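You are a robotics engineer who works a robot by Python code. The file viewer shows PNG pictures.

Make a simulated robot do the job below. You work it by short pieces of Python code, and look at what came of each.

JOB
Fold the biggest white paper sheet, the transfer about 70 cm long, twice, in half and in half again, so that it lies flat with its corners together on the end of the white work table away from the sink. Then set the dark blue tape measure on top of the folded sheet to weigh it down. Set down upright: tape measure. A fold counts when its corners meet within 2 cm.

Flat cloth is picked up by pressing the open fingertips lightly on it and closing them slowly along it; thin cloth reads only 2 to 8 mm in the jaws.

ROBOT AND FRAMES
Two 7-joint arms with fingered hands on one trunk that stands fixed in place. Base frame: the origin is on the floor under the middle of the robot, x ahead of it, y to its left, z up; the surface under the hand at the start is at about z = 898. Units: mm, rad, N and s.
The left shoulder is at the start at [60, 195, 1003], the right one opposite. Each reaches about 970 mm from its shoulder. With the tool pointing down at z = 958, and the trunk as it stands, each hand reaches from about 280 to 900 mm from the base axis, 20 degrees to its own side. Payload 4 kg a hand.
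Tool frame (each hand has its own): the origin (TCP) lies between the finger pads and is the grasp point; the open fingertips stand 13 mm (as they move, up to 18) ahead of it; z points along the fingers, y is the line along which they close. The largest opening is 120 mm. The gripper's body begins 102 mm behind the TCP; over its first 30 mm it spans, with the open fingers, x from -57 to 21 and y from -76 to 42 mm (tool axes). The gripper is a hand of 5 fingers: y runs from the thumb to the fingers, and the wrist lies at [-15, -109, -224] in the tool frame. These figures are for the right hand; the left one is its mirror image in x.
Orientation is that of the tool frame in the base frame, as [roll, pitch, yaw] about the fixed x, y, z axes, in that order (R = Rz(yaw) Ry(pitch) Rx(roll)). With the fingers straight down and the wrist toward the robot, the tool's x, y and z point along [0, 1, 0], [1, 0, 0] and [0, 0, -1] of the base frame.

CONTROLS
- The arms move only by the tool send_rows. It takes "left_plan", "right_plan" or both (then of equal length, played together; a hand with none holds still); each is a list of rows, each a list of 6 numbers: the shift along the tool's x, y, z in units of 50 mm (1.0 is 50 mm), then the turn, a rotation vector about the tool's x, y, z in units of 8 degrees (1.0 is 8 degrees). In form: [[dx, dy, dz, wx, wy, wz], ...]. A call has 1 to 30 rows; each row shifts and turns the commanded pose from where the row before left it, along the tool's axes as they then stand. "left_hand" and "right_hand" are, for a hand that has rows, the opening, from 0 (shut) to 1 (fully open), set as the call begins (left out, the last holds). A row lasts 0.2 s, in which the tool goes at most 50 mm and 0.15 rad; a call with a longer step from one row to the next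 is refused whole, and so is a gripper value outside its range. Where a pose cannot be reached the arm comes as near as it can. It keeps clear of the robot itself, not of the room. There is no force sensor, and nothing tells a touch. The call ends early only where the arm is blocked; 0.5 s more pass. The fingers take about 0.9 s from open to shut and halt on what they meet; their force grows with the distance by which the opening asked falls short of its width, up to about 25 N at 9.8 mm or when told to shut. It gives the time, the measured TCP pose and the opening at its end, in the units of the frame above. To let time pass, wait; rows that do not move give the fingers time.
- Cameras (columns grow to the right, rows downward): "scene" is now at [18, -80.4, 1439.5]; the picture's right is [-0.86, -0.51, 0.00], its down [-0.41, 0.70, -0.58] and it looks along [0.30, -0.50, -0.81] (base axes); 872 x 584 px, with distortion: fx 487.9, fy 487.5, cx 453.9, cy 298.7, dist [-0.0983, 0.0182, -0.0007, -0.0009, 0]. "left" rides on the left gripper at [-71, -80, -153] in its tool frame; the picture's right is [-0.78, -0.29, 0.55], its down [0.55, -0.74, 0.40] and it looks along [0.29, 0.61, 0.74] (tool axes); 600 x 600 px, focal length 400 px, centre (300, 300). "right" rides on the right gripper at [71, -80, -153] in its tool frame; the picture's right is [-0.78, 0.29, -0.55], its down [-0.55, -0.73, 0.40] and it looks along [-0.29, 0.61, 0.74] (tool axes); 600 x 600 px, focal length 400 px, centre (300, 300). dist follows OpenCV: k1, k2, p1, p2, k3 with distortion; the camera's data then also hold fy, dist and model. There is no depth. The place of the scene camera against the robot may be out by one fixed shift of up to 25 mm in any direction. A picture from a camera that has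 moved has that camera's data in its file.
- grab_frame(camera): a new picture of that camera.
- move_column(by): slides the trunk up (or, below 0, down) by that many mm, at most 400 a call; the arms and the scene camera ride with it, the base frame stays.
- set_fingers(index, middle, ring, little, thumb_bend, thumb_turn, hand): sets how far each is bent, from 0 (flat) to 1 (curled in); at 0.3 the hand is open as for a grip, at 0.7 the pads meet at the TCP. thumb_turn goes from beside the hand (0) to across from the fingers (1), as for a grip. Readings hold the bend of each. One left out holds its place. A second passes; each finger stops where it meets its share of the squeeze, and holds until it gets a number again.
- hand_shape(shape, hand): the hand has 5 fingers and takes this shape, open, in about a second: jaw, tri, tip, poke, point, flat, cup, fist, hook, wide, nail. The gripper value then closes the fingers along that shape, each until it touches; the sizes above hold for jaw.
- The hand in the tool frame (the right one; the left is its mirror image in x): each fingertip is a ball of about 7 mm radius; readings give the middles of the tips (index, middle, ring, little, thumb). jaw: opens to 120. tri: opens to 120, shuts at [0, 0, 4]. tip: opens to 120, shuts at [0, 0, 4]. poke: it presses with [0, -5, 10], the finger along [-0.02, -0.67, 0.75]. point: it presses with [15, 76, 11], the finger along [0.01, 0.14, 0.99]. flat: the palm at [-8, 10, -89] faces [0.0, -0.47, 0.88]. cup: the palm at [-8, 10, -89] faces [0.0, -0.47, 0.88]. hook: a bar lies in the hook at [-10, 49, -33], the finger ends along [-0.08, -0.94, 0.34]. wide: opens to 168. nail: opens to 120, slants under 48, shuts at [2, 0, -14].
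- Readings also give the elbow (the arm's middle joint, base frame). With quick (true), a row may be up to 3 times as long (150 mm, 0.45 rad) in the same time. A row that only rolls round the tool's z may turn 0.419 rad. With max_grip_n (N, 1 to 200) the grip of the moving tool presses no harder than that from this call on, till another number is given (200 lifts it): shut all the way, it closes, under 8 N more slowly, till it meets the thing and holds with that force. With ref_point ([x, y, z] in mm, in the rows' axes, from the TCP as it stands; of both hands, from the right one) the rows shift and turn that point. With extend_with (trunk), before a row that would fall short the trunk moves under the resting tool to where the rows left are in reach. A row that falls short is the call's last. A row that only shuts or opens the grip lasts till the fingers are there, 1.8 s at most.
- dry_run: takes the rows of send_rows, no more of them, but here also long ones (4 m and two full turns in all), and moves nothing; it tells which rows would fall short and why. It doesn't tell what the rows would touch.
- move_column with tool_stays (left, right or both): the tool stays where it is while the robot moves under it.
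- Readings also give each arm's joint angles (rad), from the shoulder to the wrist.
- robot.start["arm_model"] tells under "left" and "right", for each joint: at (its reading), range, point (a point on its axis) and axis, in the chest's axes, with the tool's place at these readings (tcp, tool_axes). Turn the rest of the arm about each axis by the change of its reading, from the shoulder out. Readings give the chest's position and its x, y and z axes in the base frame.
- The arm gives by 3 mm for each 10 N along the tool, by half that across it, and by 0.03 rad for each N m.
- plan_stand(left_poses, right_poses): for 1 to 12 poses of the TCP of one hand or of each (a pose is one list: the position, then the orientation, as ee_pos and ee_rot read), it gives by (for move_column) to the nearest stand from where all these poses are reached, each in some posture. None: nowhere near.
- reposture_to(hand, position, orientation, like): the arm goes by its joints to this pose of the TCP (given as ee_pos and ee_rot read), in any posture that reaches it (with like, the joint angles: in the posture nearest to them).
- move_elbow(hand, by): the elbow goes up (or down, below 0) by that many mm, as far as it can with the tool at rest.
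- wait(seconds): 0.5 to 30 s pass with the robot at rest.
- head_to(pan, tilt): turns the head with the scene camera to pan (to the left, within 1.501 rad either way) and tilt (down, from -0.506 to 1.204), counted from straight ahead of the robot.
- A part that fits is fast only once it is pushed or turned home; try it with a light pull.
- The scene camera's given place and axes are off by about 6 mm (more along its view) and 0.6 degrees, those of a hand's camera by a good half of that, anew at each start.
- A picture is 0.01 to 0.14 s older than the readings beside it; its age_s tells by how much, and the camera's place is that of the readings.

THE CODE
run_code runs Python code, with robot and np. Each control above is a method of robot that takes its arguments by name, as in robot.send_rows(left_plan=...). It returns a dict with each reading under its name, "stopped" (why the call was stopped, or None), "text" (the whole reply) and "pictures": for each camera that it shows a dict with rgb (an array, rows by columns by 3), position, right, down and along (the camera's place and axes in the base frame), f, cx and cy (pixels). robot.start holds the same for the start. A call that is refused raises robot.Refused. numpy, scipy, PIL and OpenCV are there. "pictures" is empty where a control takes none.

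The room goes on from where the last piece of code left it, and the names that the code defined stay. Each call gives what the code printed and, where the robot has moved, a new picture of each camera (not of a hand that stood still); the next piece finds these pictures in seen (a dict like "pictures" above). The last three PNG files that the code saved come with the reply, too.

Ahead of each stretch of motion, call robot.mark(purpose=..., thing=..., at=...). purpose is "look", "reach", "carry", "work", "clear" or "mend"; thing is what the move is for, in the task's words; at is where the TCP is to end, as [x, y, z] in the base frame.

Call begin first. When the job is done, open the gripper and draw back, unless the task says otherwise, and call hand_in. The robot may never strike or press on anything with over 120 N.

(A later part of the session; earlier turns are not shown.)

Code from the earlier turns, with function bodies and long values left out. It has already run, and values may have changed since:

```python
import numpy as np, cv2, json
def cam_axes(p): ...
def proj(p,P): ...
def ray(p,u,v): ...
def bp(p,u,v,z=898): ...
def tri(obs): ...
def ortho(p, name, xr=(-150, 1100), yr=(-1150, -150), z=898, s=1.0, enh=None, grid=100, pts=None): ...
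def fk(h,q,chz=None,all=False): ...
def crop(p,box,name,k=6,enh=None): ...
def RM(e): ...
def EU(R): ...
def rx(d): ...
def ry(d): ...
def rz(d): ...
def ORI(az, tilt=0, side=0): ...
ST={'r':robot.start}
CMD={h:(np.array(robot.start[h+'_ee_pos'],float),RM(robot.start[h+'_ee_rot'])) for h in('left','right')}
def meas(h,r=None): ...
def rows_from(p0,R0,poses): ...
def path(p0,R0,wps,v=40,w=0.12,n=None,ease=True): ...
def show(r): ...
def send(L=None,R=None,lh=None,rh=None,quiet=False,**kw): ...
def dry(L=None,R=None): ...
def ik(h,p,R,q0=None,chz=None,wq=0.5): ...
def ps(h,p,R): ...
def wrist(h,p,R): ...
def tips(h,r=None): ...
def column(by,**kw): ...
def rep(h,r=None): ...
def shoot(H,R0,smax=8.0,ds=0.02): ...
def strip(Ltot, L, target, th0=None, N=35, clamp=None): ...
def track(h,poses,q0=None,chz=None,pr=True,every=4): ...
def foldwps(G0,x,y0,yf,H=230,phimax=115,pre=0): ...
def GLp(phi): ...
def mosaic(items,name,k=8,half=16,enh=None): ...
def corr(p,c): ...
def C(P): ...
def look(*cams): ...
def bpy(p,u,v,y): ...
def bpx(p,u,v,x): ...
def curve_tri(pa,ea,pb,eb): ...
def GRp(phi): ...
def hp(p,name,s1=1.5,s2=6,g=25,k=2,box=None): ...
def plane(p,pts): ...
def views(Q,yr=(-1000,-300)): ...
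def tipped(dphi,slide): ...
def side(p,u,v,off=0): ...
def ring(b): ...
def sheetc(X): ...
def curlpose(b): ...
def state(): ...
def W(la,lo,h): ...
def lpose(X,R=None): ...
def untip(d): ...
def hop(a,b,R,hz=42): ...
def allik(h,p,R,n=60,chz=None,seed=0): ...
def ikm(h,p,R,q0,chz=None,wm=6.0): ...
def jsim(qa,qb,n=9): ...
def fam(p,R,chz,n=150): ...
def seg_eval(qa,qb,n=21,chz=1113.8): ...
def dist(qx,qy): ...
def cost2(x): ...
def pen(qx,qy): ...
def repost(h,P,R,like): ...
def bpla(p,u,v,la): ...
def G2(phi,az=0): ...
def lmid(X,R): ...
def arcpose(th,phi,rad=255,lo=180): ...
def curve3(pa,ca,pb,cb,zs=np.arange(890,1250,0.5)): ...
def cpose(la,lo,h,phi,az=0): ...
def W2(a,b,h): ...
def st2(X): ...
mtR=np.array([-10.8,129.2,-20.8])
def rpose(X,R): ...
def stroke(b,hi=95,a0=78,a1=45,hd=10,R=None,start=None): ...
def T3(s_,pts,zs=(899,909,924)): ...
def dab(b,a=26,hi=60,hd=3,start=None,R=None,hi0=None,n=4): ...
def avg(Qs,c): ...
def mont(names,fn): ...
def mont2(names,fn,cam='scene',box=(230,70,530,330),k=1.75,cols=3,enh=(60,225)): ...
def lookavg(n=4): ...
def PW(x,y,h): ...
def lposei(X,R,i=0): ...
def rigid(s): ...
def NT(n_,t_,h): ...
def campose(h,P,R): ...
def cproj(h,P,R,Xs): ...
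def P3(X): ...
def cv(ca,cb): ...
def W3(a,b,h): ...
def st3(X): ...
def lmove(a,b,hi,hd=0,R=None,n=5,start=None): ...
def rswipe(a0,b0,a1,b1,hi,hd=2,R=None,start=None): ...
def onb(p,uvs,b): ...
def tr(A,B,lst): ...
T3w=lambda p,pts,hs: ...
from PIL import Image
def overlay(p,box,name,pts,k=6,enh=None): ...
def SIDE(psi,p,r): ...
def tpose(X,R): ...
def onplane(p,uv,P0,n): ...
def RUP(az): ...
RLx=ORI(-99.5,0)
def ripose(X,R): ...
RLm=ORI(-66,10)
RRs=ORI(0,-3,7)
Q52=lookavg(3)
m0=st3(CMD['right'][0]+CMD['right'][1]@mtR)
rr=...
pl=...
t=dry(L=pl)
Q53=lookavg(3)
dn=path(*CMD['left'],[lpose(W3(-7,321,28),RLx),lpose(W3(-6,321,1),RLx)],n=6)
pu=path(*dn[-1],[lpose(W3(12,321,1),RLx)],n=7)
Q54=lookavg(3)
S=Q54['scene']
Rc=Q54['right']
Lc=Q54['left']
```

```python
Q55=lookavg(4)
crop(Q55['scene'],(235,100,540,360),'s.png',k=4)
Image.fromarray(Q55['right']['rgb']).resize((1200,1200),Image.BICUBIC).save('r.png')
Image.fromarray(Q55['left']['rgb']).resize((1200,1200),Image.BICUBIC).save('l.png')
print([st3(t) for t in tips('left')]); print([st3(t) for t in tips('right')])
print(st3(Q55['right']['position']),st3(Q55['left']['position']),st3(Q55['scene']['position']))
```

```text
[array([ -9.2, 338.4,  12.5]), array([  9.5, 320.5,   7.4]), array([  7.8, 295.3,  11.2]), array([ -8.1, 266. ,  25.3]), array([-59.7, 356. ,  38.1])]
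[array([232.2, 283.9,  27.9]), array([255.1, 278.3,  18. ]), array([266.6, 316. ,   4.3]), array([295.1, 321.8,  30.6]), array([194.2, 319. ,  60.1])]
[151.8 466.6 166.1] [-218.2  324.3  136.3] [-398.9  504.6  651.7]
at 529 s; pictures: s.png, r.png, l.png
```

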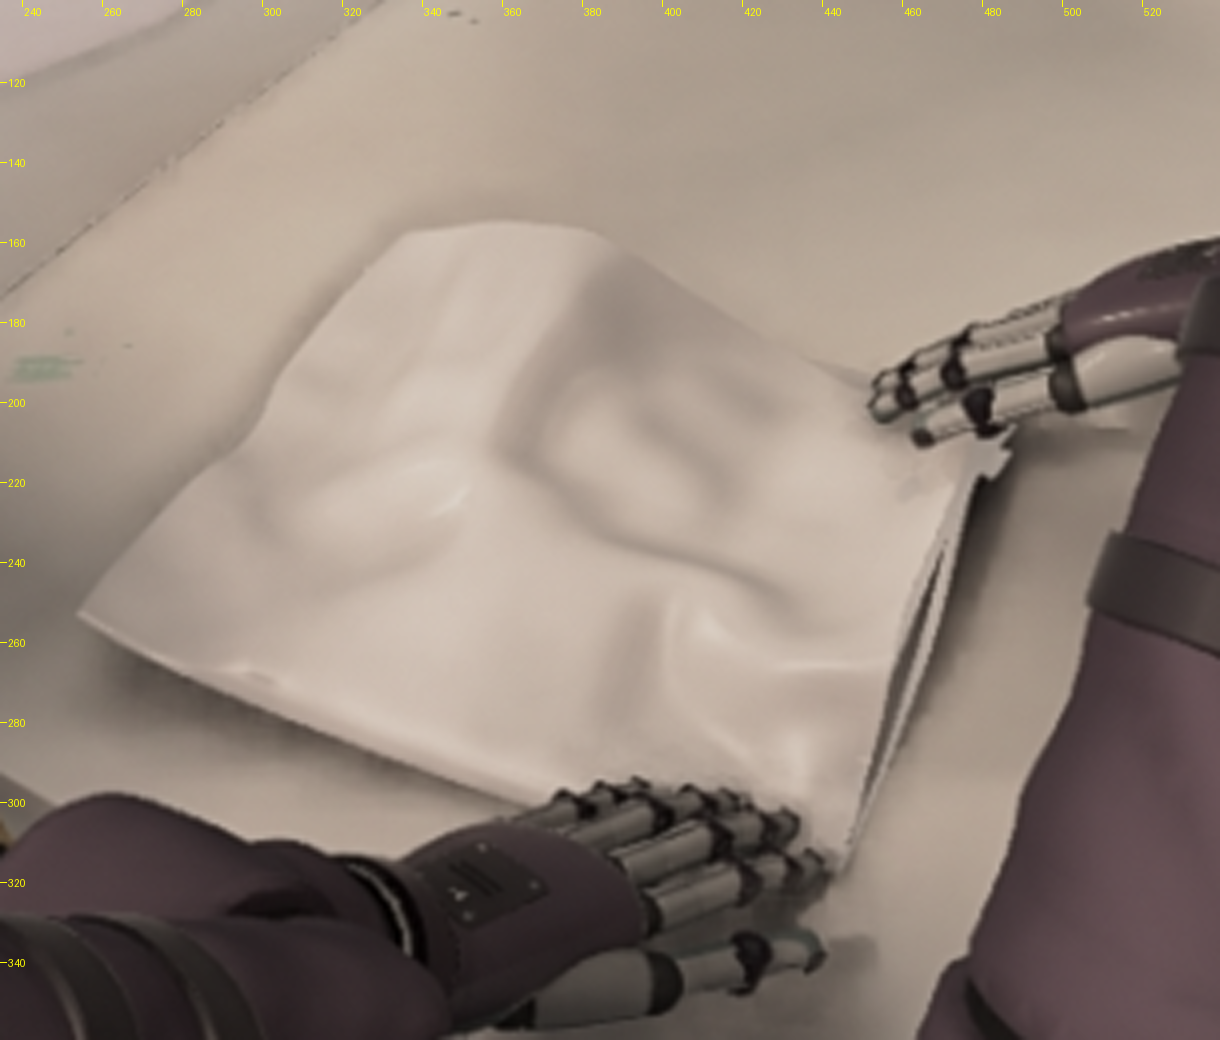

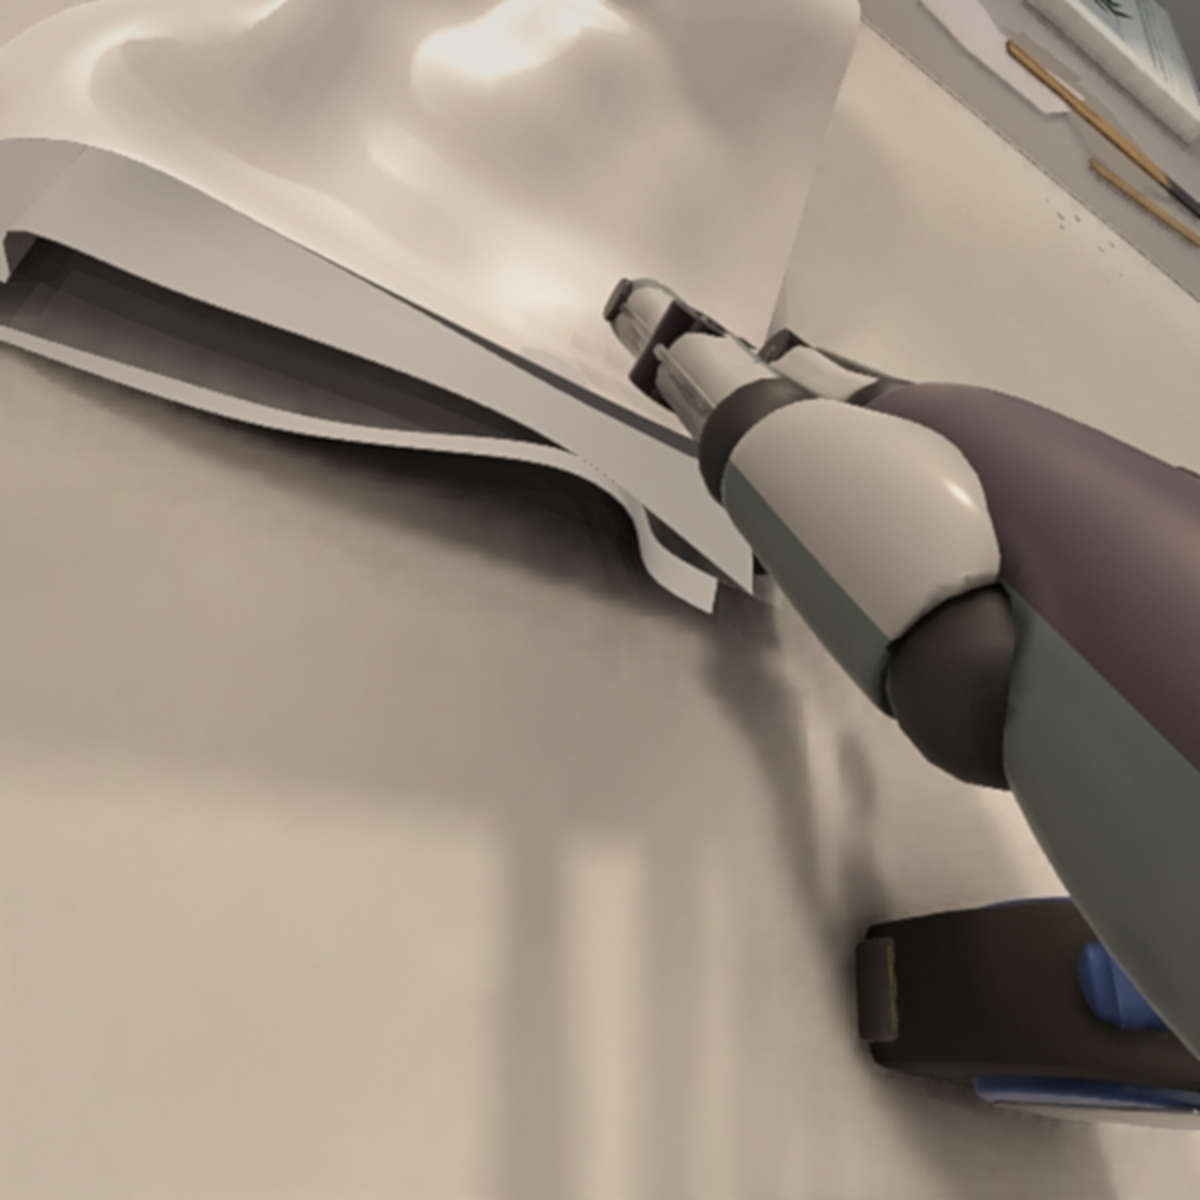

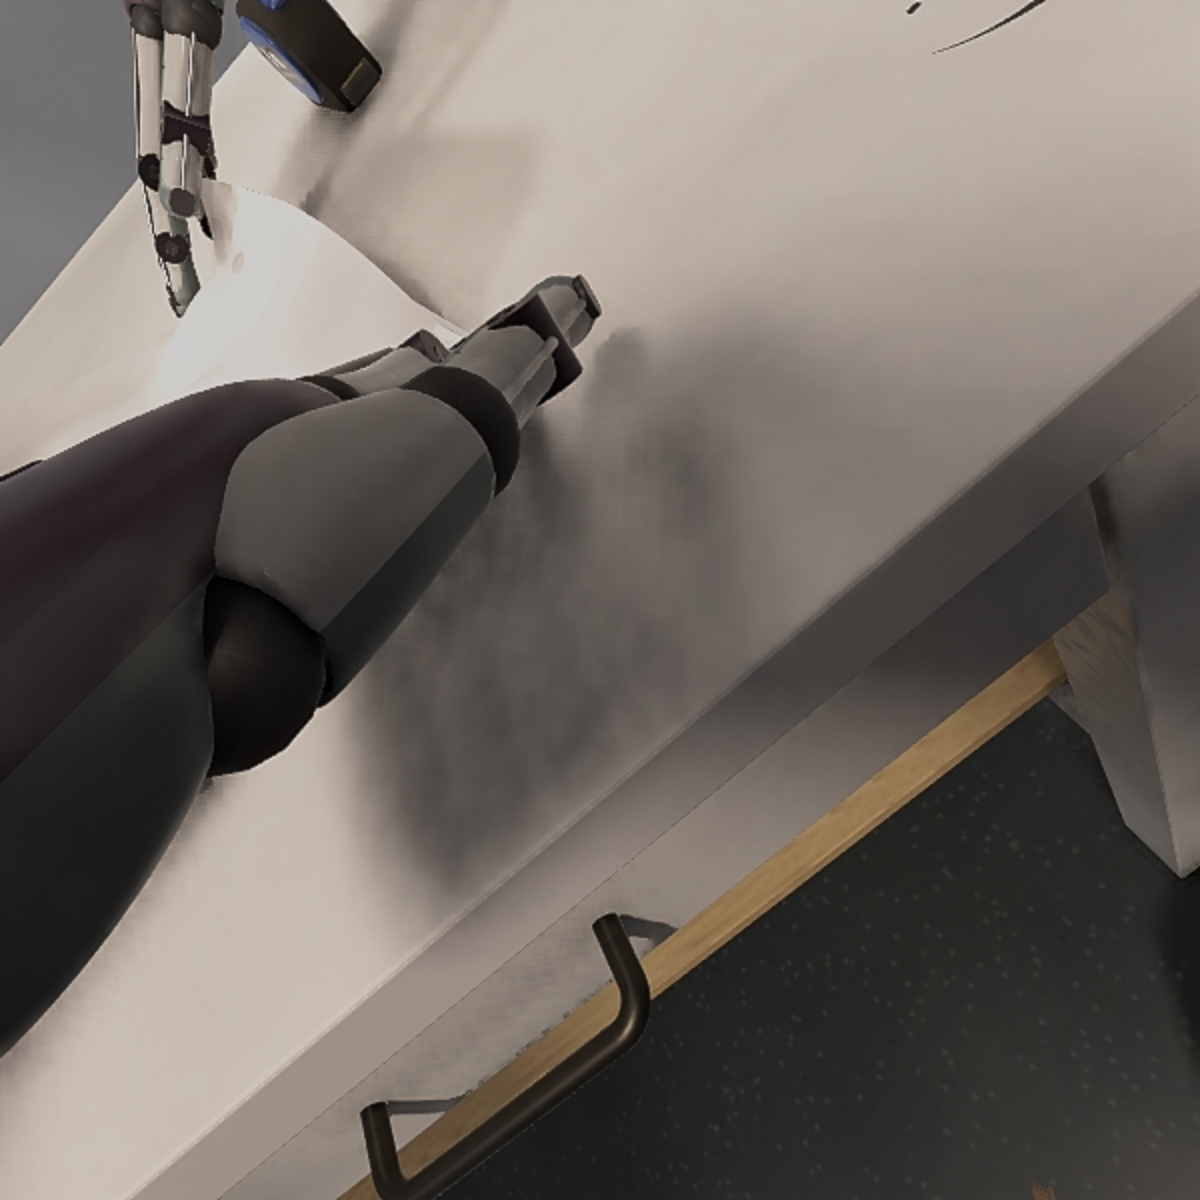

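```python
r=ST['r']
print([k for k in r.keys()])
for k in r:
    if 'finger' in k or 'shape' in k: print(k,r[k])
print(r['text'][:3000])
crop(Q55['right'],(230,170,430,330),'r.png',k=6,enh=(20,220))
crop(Q55['scene'],(440,180,520,260),'s.png',k=12,enh=(40,230))
crop(Q55['left'],(60,60,200,180),'l.png',k=8,enh=(120,255))
```

```text
['stopped', 'text', 'clock', 'left_ee_pos', 'left_ee_rot', 'left_width', 'left_shape', 'left_bend', 'left_fingertips', 'left_joint angles', 'left_elbow', 'right_ee_pos', 'right_ee_rot', 'right_width', 'right_shape', 'right_bend', 'right_fingertips', 'right_joint angles', 'right_elbow', "left joints allow a turn about the tool's z of", 'trunk travel left (down, up)', 'chest position', 'chest axes', 'head pan, tilt', 'pictures']
left_shape flat
left_fingertips [[-12.7, 116.8, -26.3], [10.4, 128.3, -20.9], [33.6, 118.4, -25.0], [55.8, 93.9, -39.6], [-46.3, 75.7, -52.7]]
right_shape fingers
right_fingertips [[11.7, 117.6, -25.8], [-10.7, 127.5, -18.6], [-30.3, 92.8, -6.0], [-56.3, 91.5, -35.4], [46.1, 75.5, -53.2]]
clock: 528.2
left_ee_pos: [287.0, -315.2, 882.7]
left_ee_rot: [3.12, 0.001, -0.167]
left_width: 114.2
left_shape: flat
left_bend: [0.0, 0.0, 0.0, 0.0, 0.34, 0.0]
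left_fingertips: [[-12.7, 116.8, -26.3], [10.4, 128.3, -20.9], [33.6, 118.4, -25.0], [55.8, 93.9, -39.6], [-46.3, 75.7, -52.7]]
left_joint angles: [-0.777, 0.946, 0.344, 2.005, -0.592, 0.026, -0.175]
left_elbow: [267.2, 42.3, 1367.8]
right_ee_pos: [232.4, -664.2, 903.1]
right_ee_rot: [-3.115, -0.111, 1.563]
right_width: 43.9
right_shape: fingers
right_bend: [0.0, 0.0, 0.16, 0.03, 0.32, 0.0]
right_fingertips: [[11.7, 117.6, -25.8], [-10.7, 127.5, -18.6], [-30.3, 92.8, -6.0], [-56.3, 91.5, -35.4], [46.1, 75.5, -53.2]]
right_joint angles: [1.539, 0.337, 0.274, 1.649, 0.604, 0.859, -1.696]
right_elbow: [75.3, -446.0, 1371.5]
left joints allow a turn about the tool's z of: [3.316, -0.524]
trunk travel left (down, up): [-545.0, 45.0]
chest position: [0.2, -1.7, 1123.1]
chest axes: [[1.0, 0.0, -0.0004], [0.0, 1.0, 0.0015], [0.0004, -0.0015, 1.0]]
head pan, tilt: [-1.037, 0.946]
at 529 s; pictures: r.png, s.png, l.png
```

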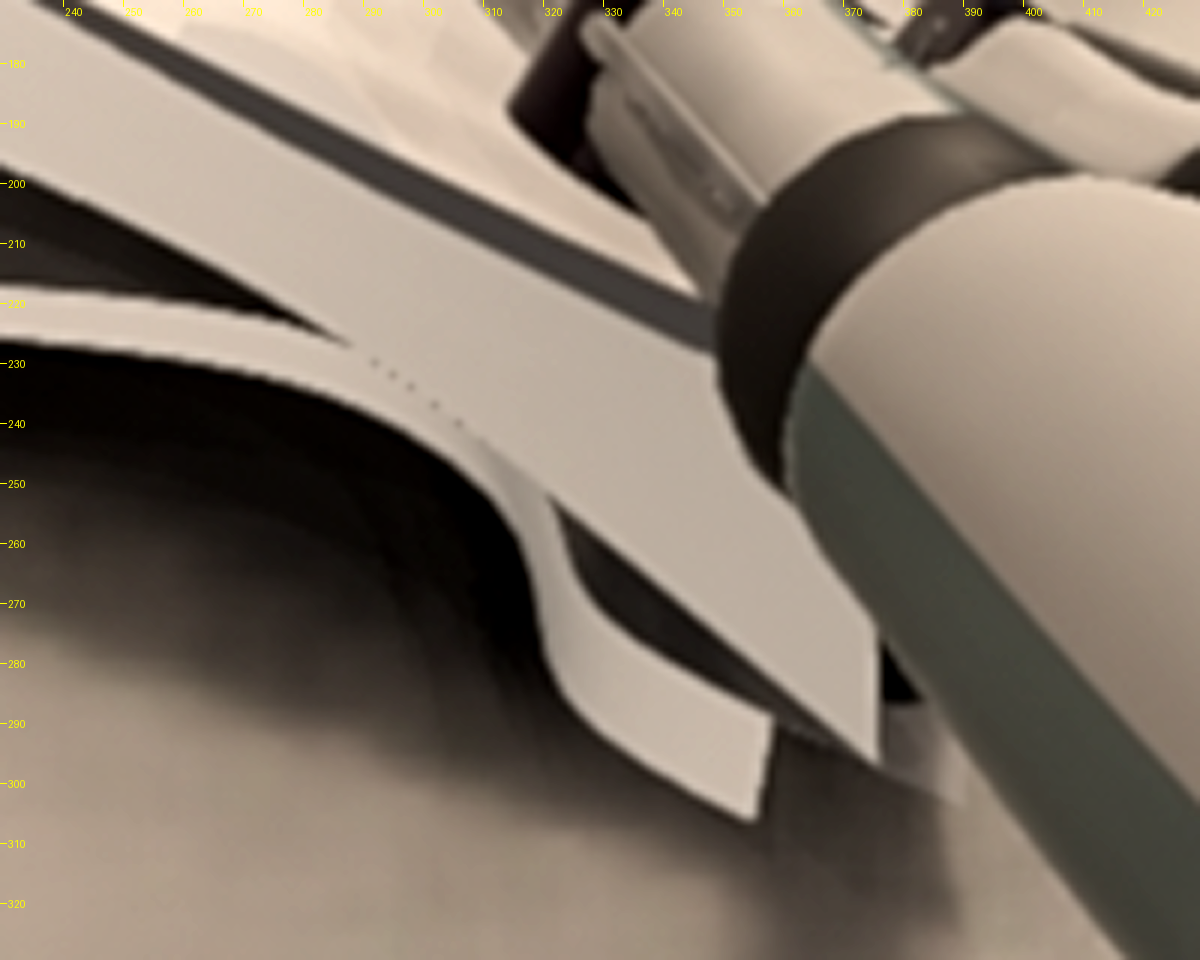

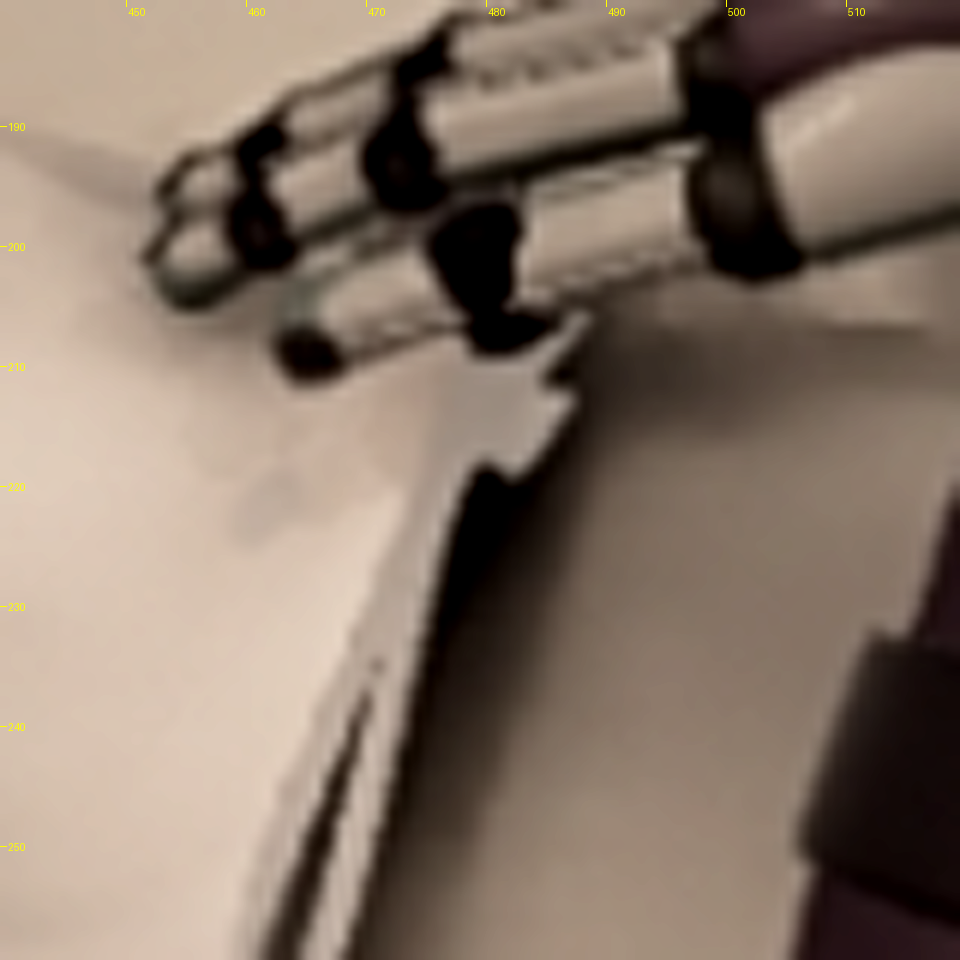

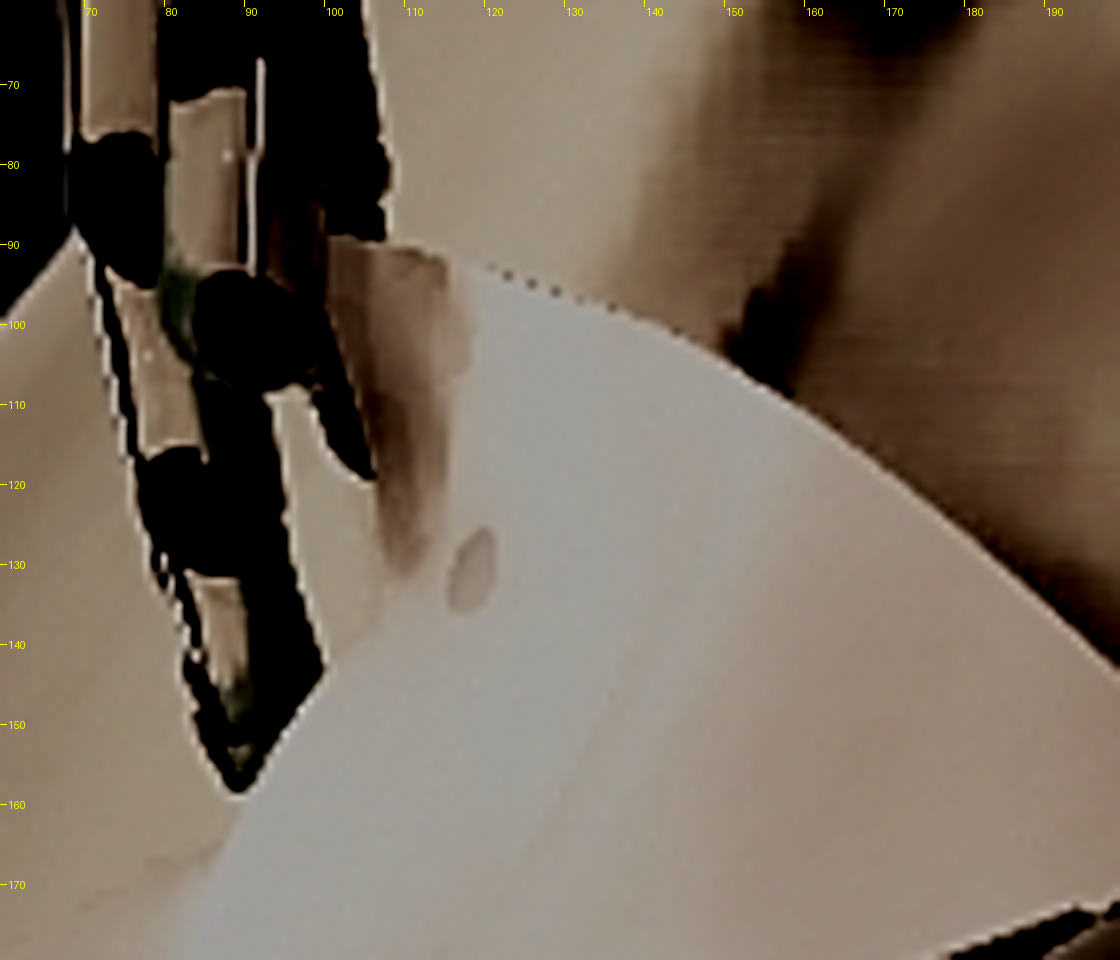

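```python
Q55=lookavg(10)
crop(Q55['scene'],(430,190,510,320),'s.png',k=9,enh=(130,215))
crop(Q55['right'],(0,40,400,330),'r.png',k=3,enh=(20,240))
crop(Q55['left'],(70,70,260,200),'l.png',k=6,enh=(170,245))
```

```text
at 529 s; pictures: s.png, r.png, l.png
```

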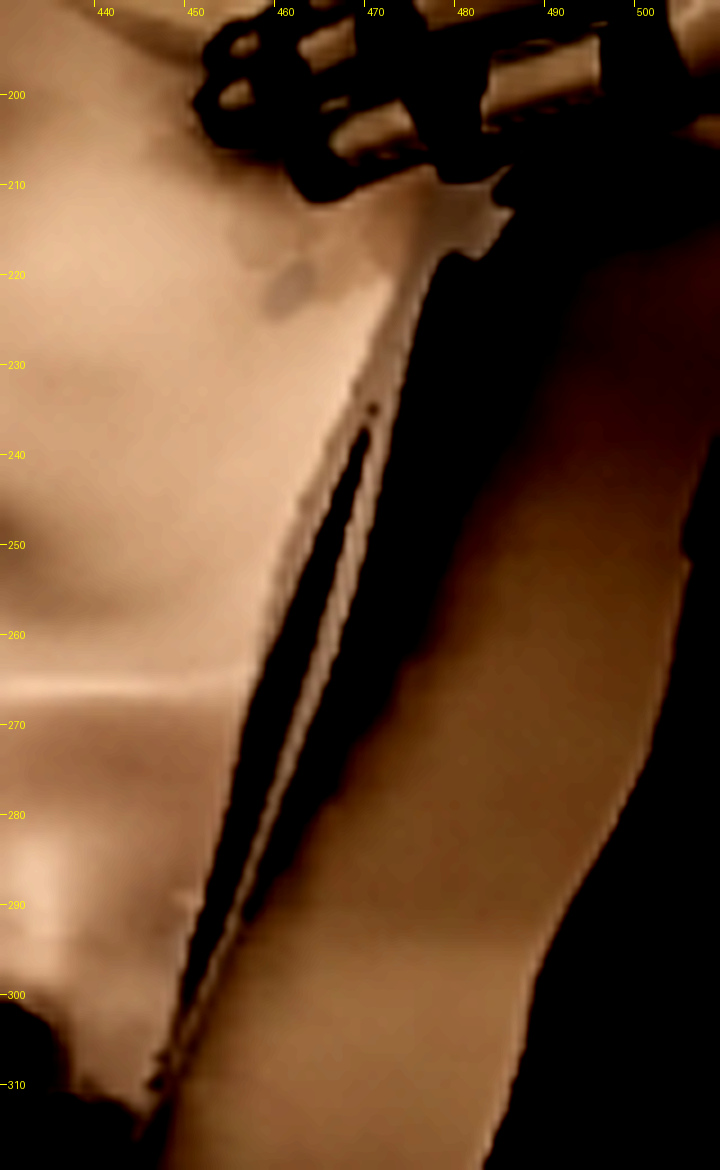

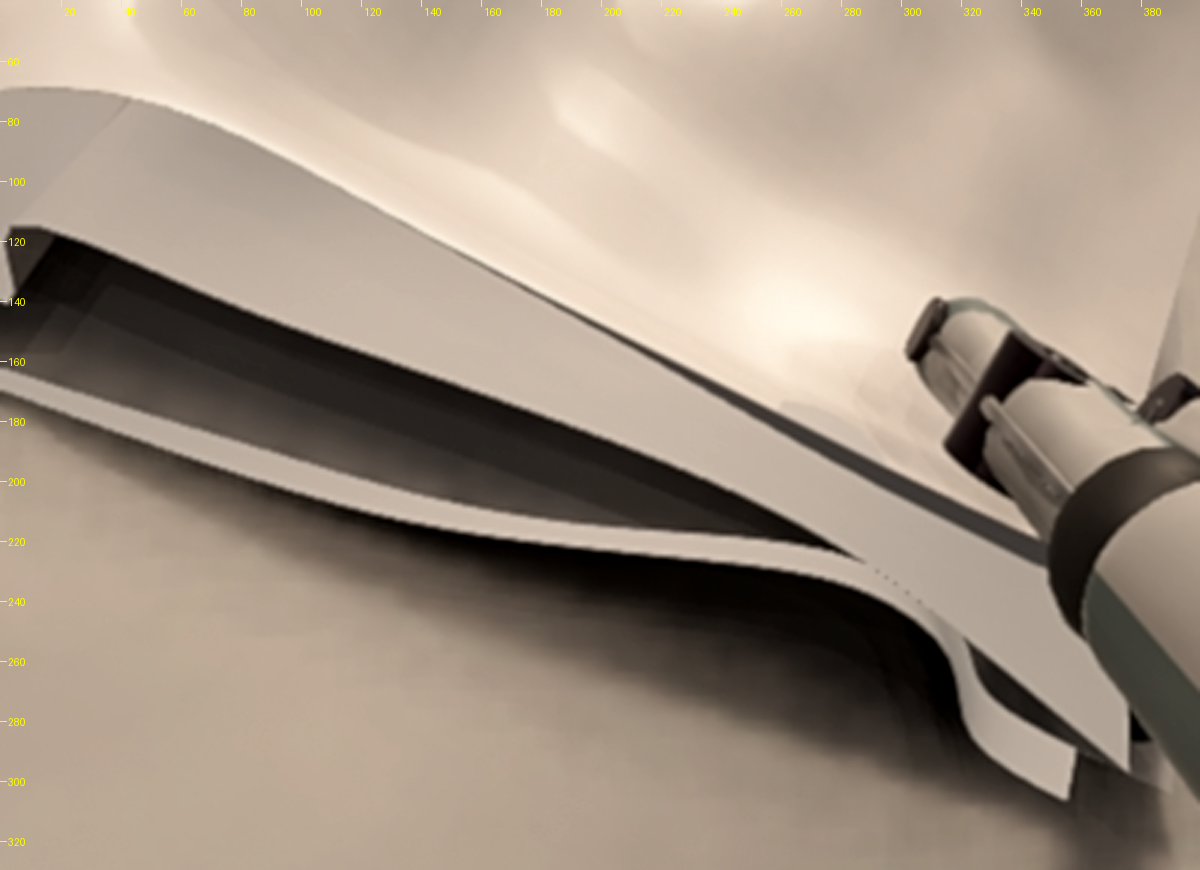

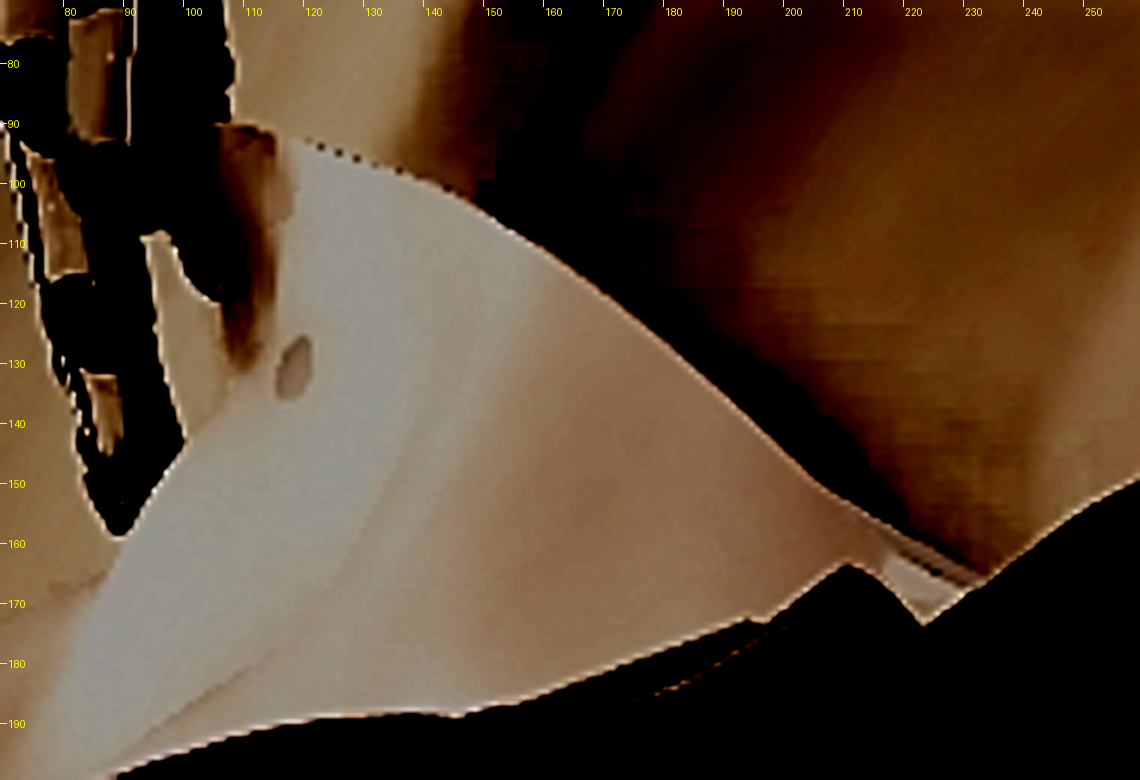

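```python
def curve_tri(A,pa,B,pb):
    pb=np.array(pb,float); t=np.r_[0,np.cumsum(np.linalg.norm(np.diff(pb,axis=0),axis=1))]
    tt=np.linspace(0,t[-1],300); cb=np.c_[np.interp(tt,t,pb[:,0]),np.interp(tt,t,pb[:,1])]
    out=[]
    for a in pa:
        best=None
        for b in cb:
            X=tri([(A,*a),(B,*b)]); e=np.sum(np.abs(X[1]))
            if best is None or e<best[0]: best=(e,st3(X[0]),b.round())
        out.append(best); print(a,best[1],round(best[0],1),best[2])
    return out
S,Rr=Q55['scene'],Q55['right']
print('B2'); curve_tri(S,[(475.5,212),(473,222),(469.3,232),(464.5,242),(460.5,252),(458,264)],Rr,[(0,69),(20,68),(43,72),(80,86),(140,118),(200,150),(260,180),(348,221)])
print('T2'); curve_tri(S,[(470.5,235),(467,243),(463,252),(459.5,261)],Rr,[(5,115),(18,117),(80,143),(160,170),(230,197),(287,226),(322,252),(375,297)])
print('B1'); curve_tri(S,[(482,218),(476,225),(473,240),(468.5,256),(462.5,275),(456.5,290)],Rr,[(0,170),(60,191),(120,209),(180,221),(230,226),(270,232),(300,243),(315,258),(322,283),(335,295),(355,306)])
tr(S,Rr,[('B1c',(487.5,213),(355,306)),('T2c',(488,206),(375,297))])
```

```text
B2
(475.5, 212) [200.4 330.6  46.4] 0.2 [320. 208.]
(473, 222) [172.1 335.4  49.9] 0.2 [264. 182.]
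(469.3, 232) [145.8 337.7  51.9] 0.0 [205. 152.]
(464.5, 242) [120.4 338.   53.2] 0.2 [140. 118.]
(460.5, 252) [ 96.1 339.5  54.9] 0.0 [70. 82.]
(458, 264) [ 75.3 342.8  49.3] 0.1 [ 0. 69.]
T2
(470.5, 235) [156.1 336.9  34. ] 0.0 [217. 192.]
(467, 243) [137.9 336.9  32.3] 0.2 [175. 176.]
(463, 252) [119.1 336.3  28.9] 0.2 [131. 160.]
(459.5, 261) [100.7 336.6  26.1] 0.1 [ 84. 144.]
B1
(482, 218) [210.9 340.4  25. ] 0.1 [315. 258.]
(476, 225) [191.9 335.4  23.7] 0.2 [281. 236.]
(473, 240) [160.9 340.5  17.7] 0.2 [215. 224.]
(468.5, 256) [131.7 342.5   7.3] 0.2 [148. 215.]
(462.5, 275) [ 92.7 345.3   1.5] 0.2 [ 55. 189.]
(456.5, 290) [ 67.  342.6  -7.7] 7.5 [  0. 170.]
B1c [250.1 339.9   1.3] [[0.0, 0.1], [0.2, -0.1]]
T2c [254.7 338.6  14.5] [[0.0, 0.2], [0.7, -0.3]]
at 529 s; pictures: none, as the robot has not moved
```

```python
ks=sorted([k for k in globals() if k.startswith('Q') and k[1:].isdigit()],key=lambda s:int(s[1:])); print(ks)
def mosaic(names,cam,name,box=None,k=1,cols=3):
    ims=[]
    for n in names:
        Q=globals()[n]
        if cam not in Q: continue
        im=Q[cam]['rgb']
        if box: im=im[box[1]:box[3],box[0]:box[2]]
        im=cv2.resize(np.ascontiguousarray(im),None,fx=k,fy=k,interpolation=cv2.INTER_CUBIC).copy()
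        cv2.putText(im,n,(5,20),cv2.FONT_HERSHEY_SIMPLEX,0.7,(255,255,0),2); ims.append(im)
    while len(ims)%cols: ims.append(np.zeros_like(ims[0]))
    Image.fromarray(np.vstack([np.hstack(ims[i:i+cols]) for i in range(0,len(ims),cols)])).save(name)
mosaic(ks[-13:-1],'right','r.png',k=0.75,cols=4)
mosaic(ks[-13:-1],'scene','s.png',box=(235,100,540,360),k=1.5,cols=4)
```

```text
['Q1', 'Q2', 'Q3', 'Q4', 'Q5', 'Q6', 'Q7', 'Q8', 'Q9', 'Q10', 'Q11', 'Q12', 'Q13', 'Q14', 'Q15', 'Q16', 'Q17', 'Q18', 'Q19', 'Q20', 'Q21', 'Q22', 'Q23', 'Q24', 'Q25', 'Q26', 'Q27', 'Q28', 'Q29', 'Q30', 'Q31', 'Q32', 'Q33', 'Q34', 'Q35', 'Q36', 'Q37', 'Q38', 'Q39', 'Q40', 'Q41', 'Q42', 'Q43', 'Q44', 'Q45', 'Q46', 'Q47', 'Q48', 'Q49', 'Q50', 'Q51', 'Q52', 'Q53', 'Q54', 'Q55']
at 529 s; pictures: r.png, s.png
```

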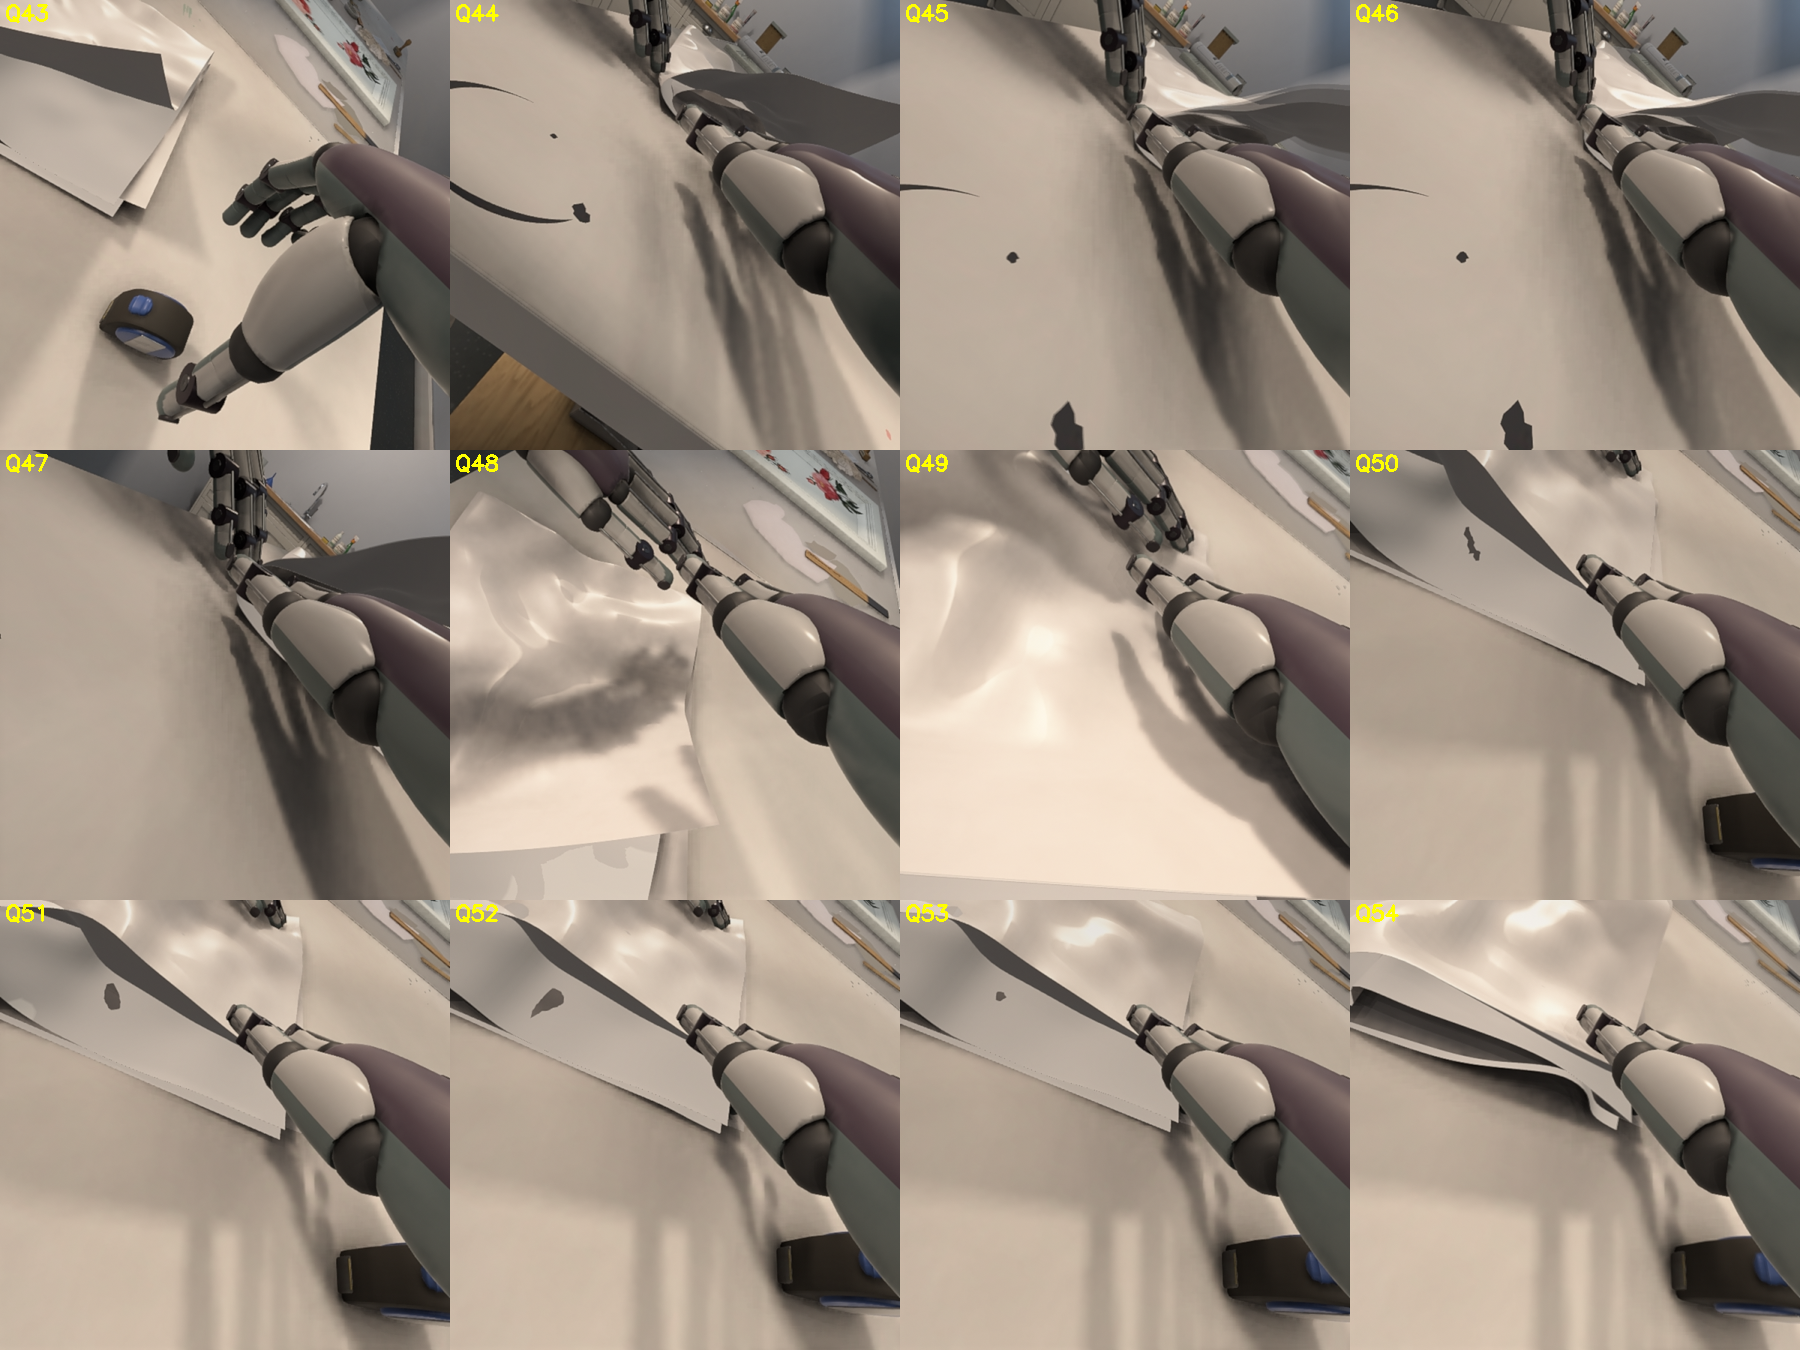

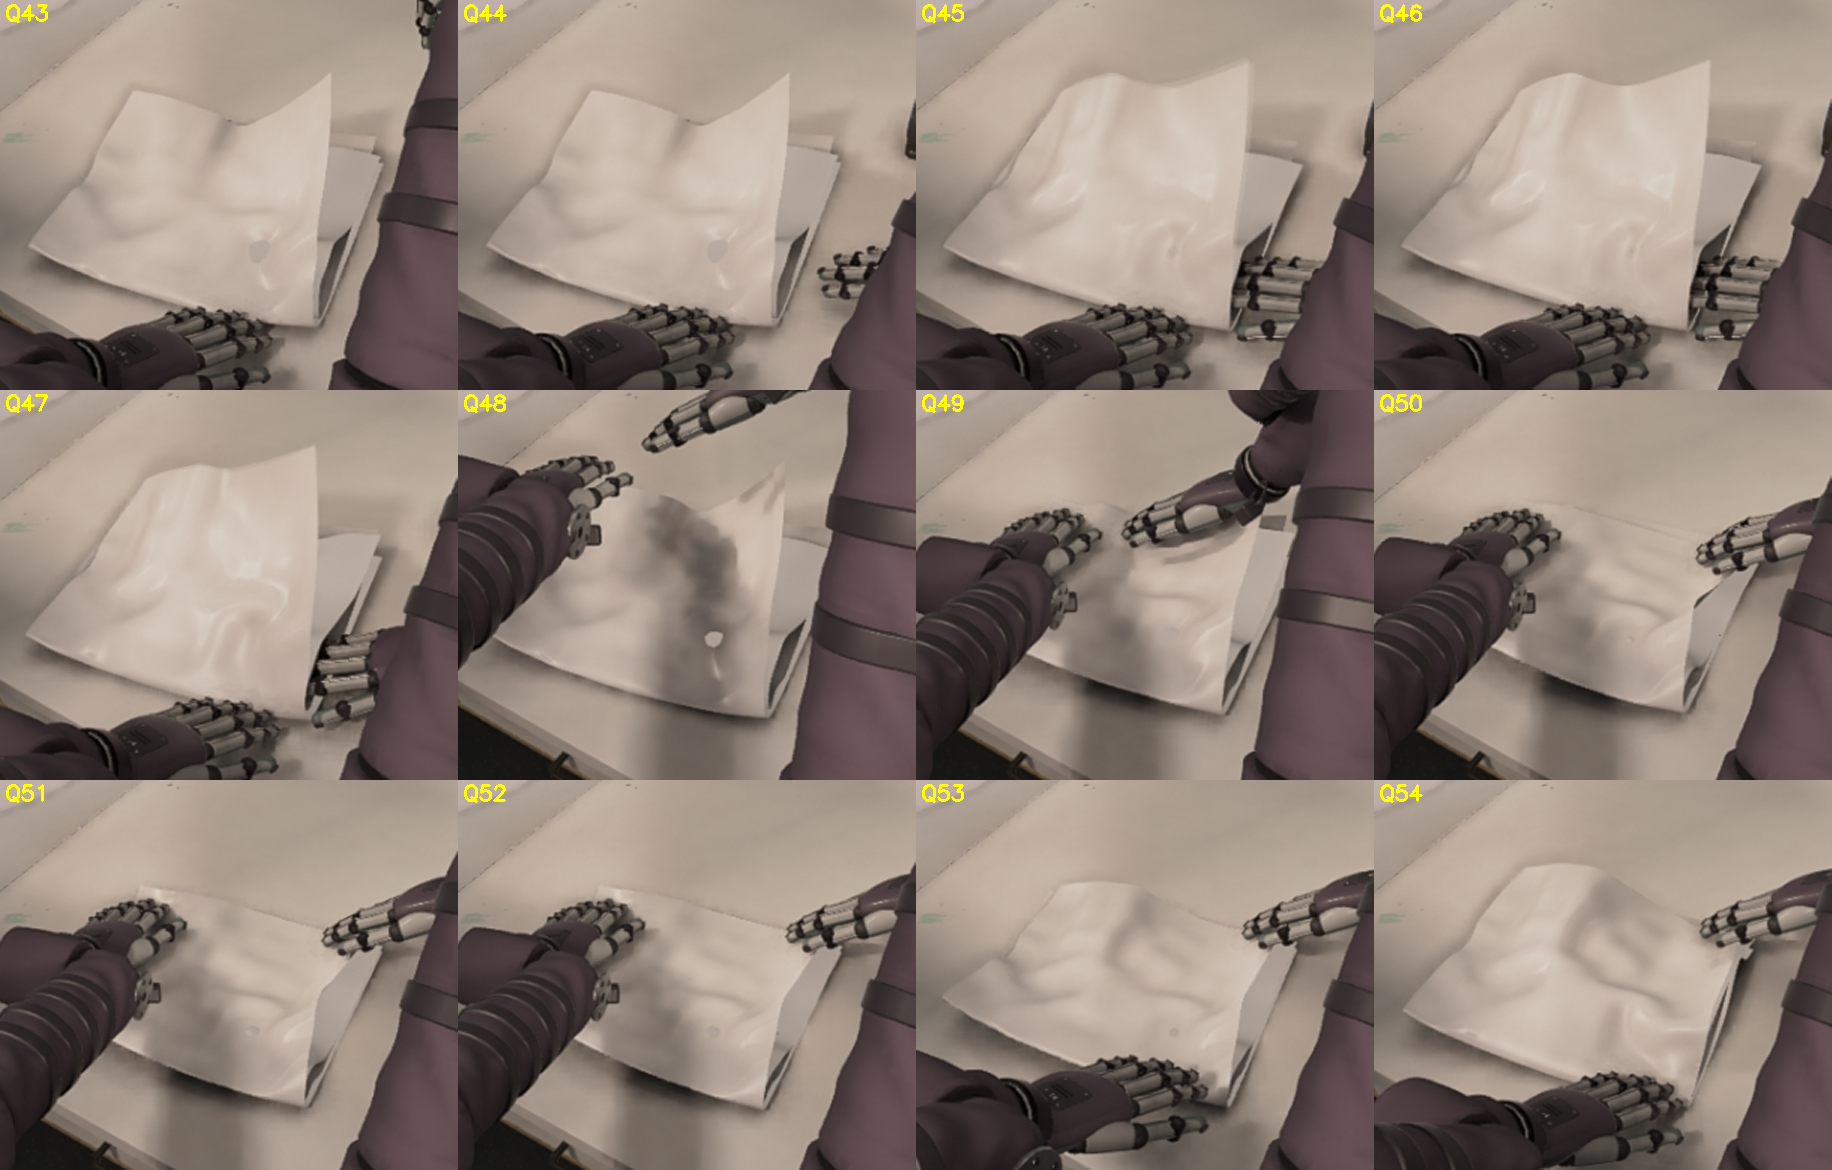

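```python
mosaic(ks[18:30],'scene','s1.png',box=(235,100,540,360),k=1.5,cols=4)
mosaic(ks[30:42],'scene','s2.png',box=(235,100,540,360),k=1.5,cols=4)
mosaic(ks[30:42],'right','r.png',k=0.75,cols=4)
```

```text
at 529 s; pictures: s1.png, s2.png, r.png
```

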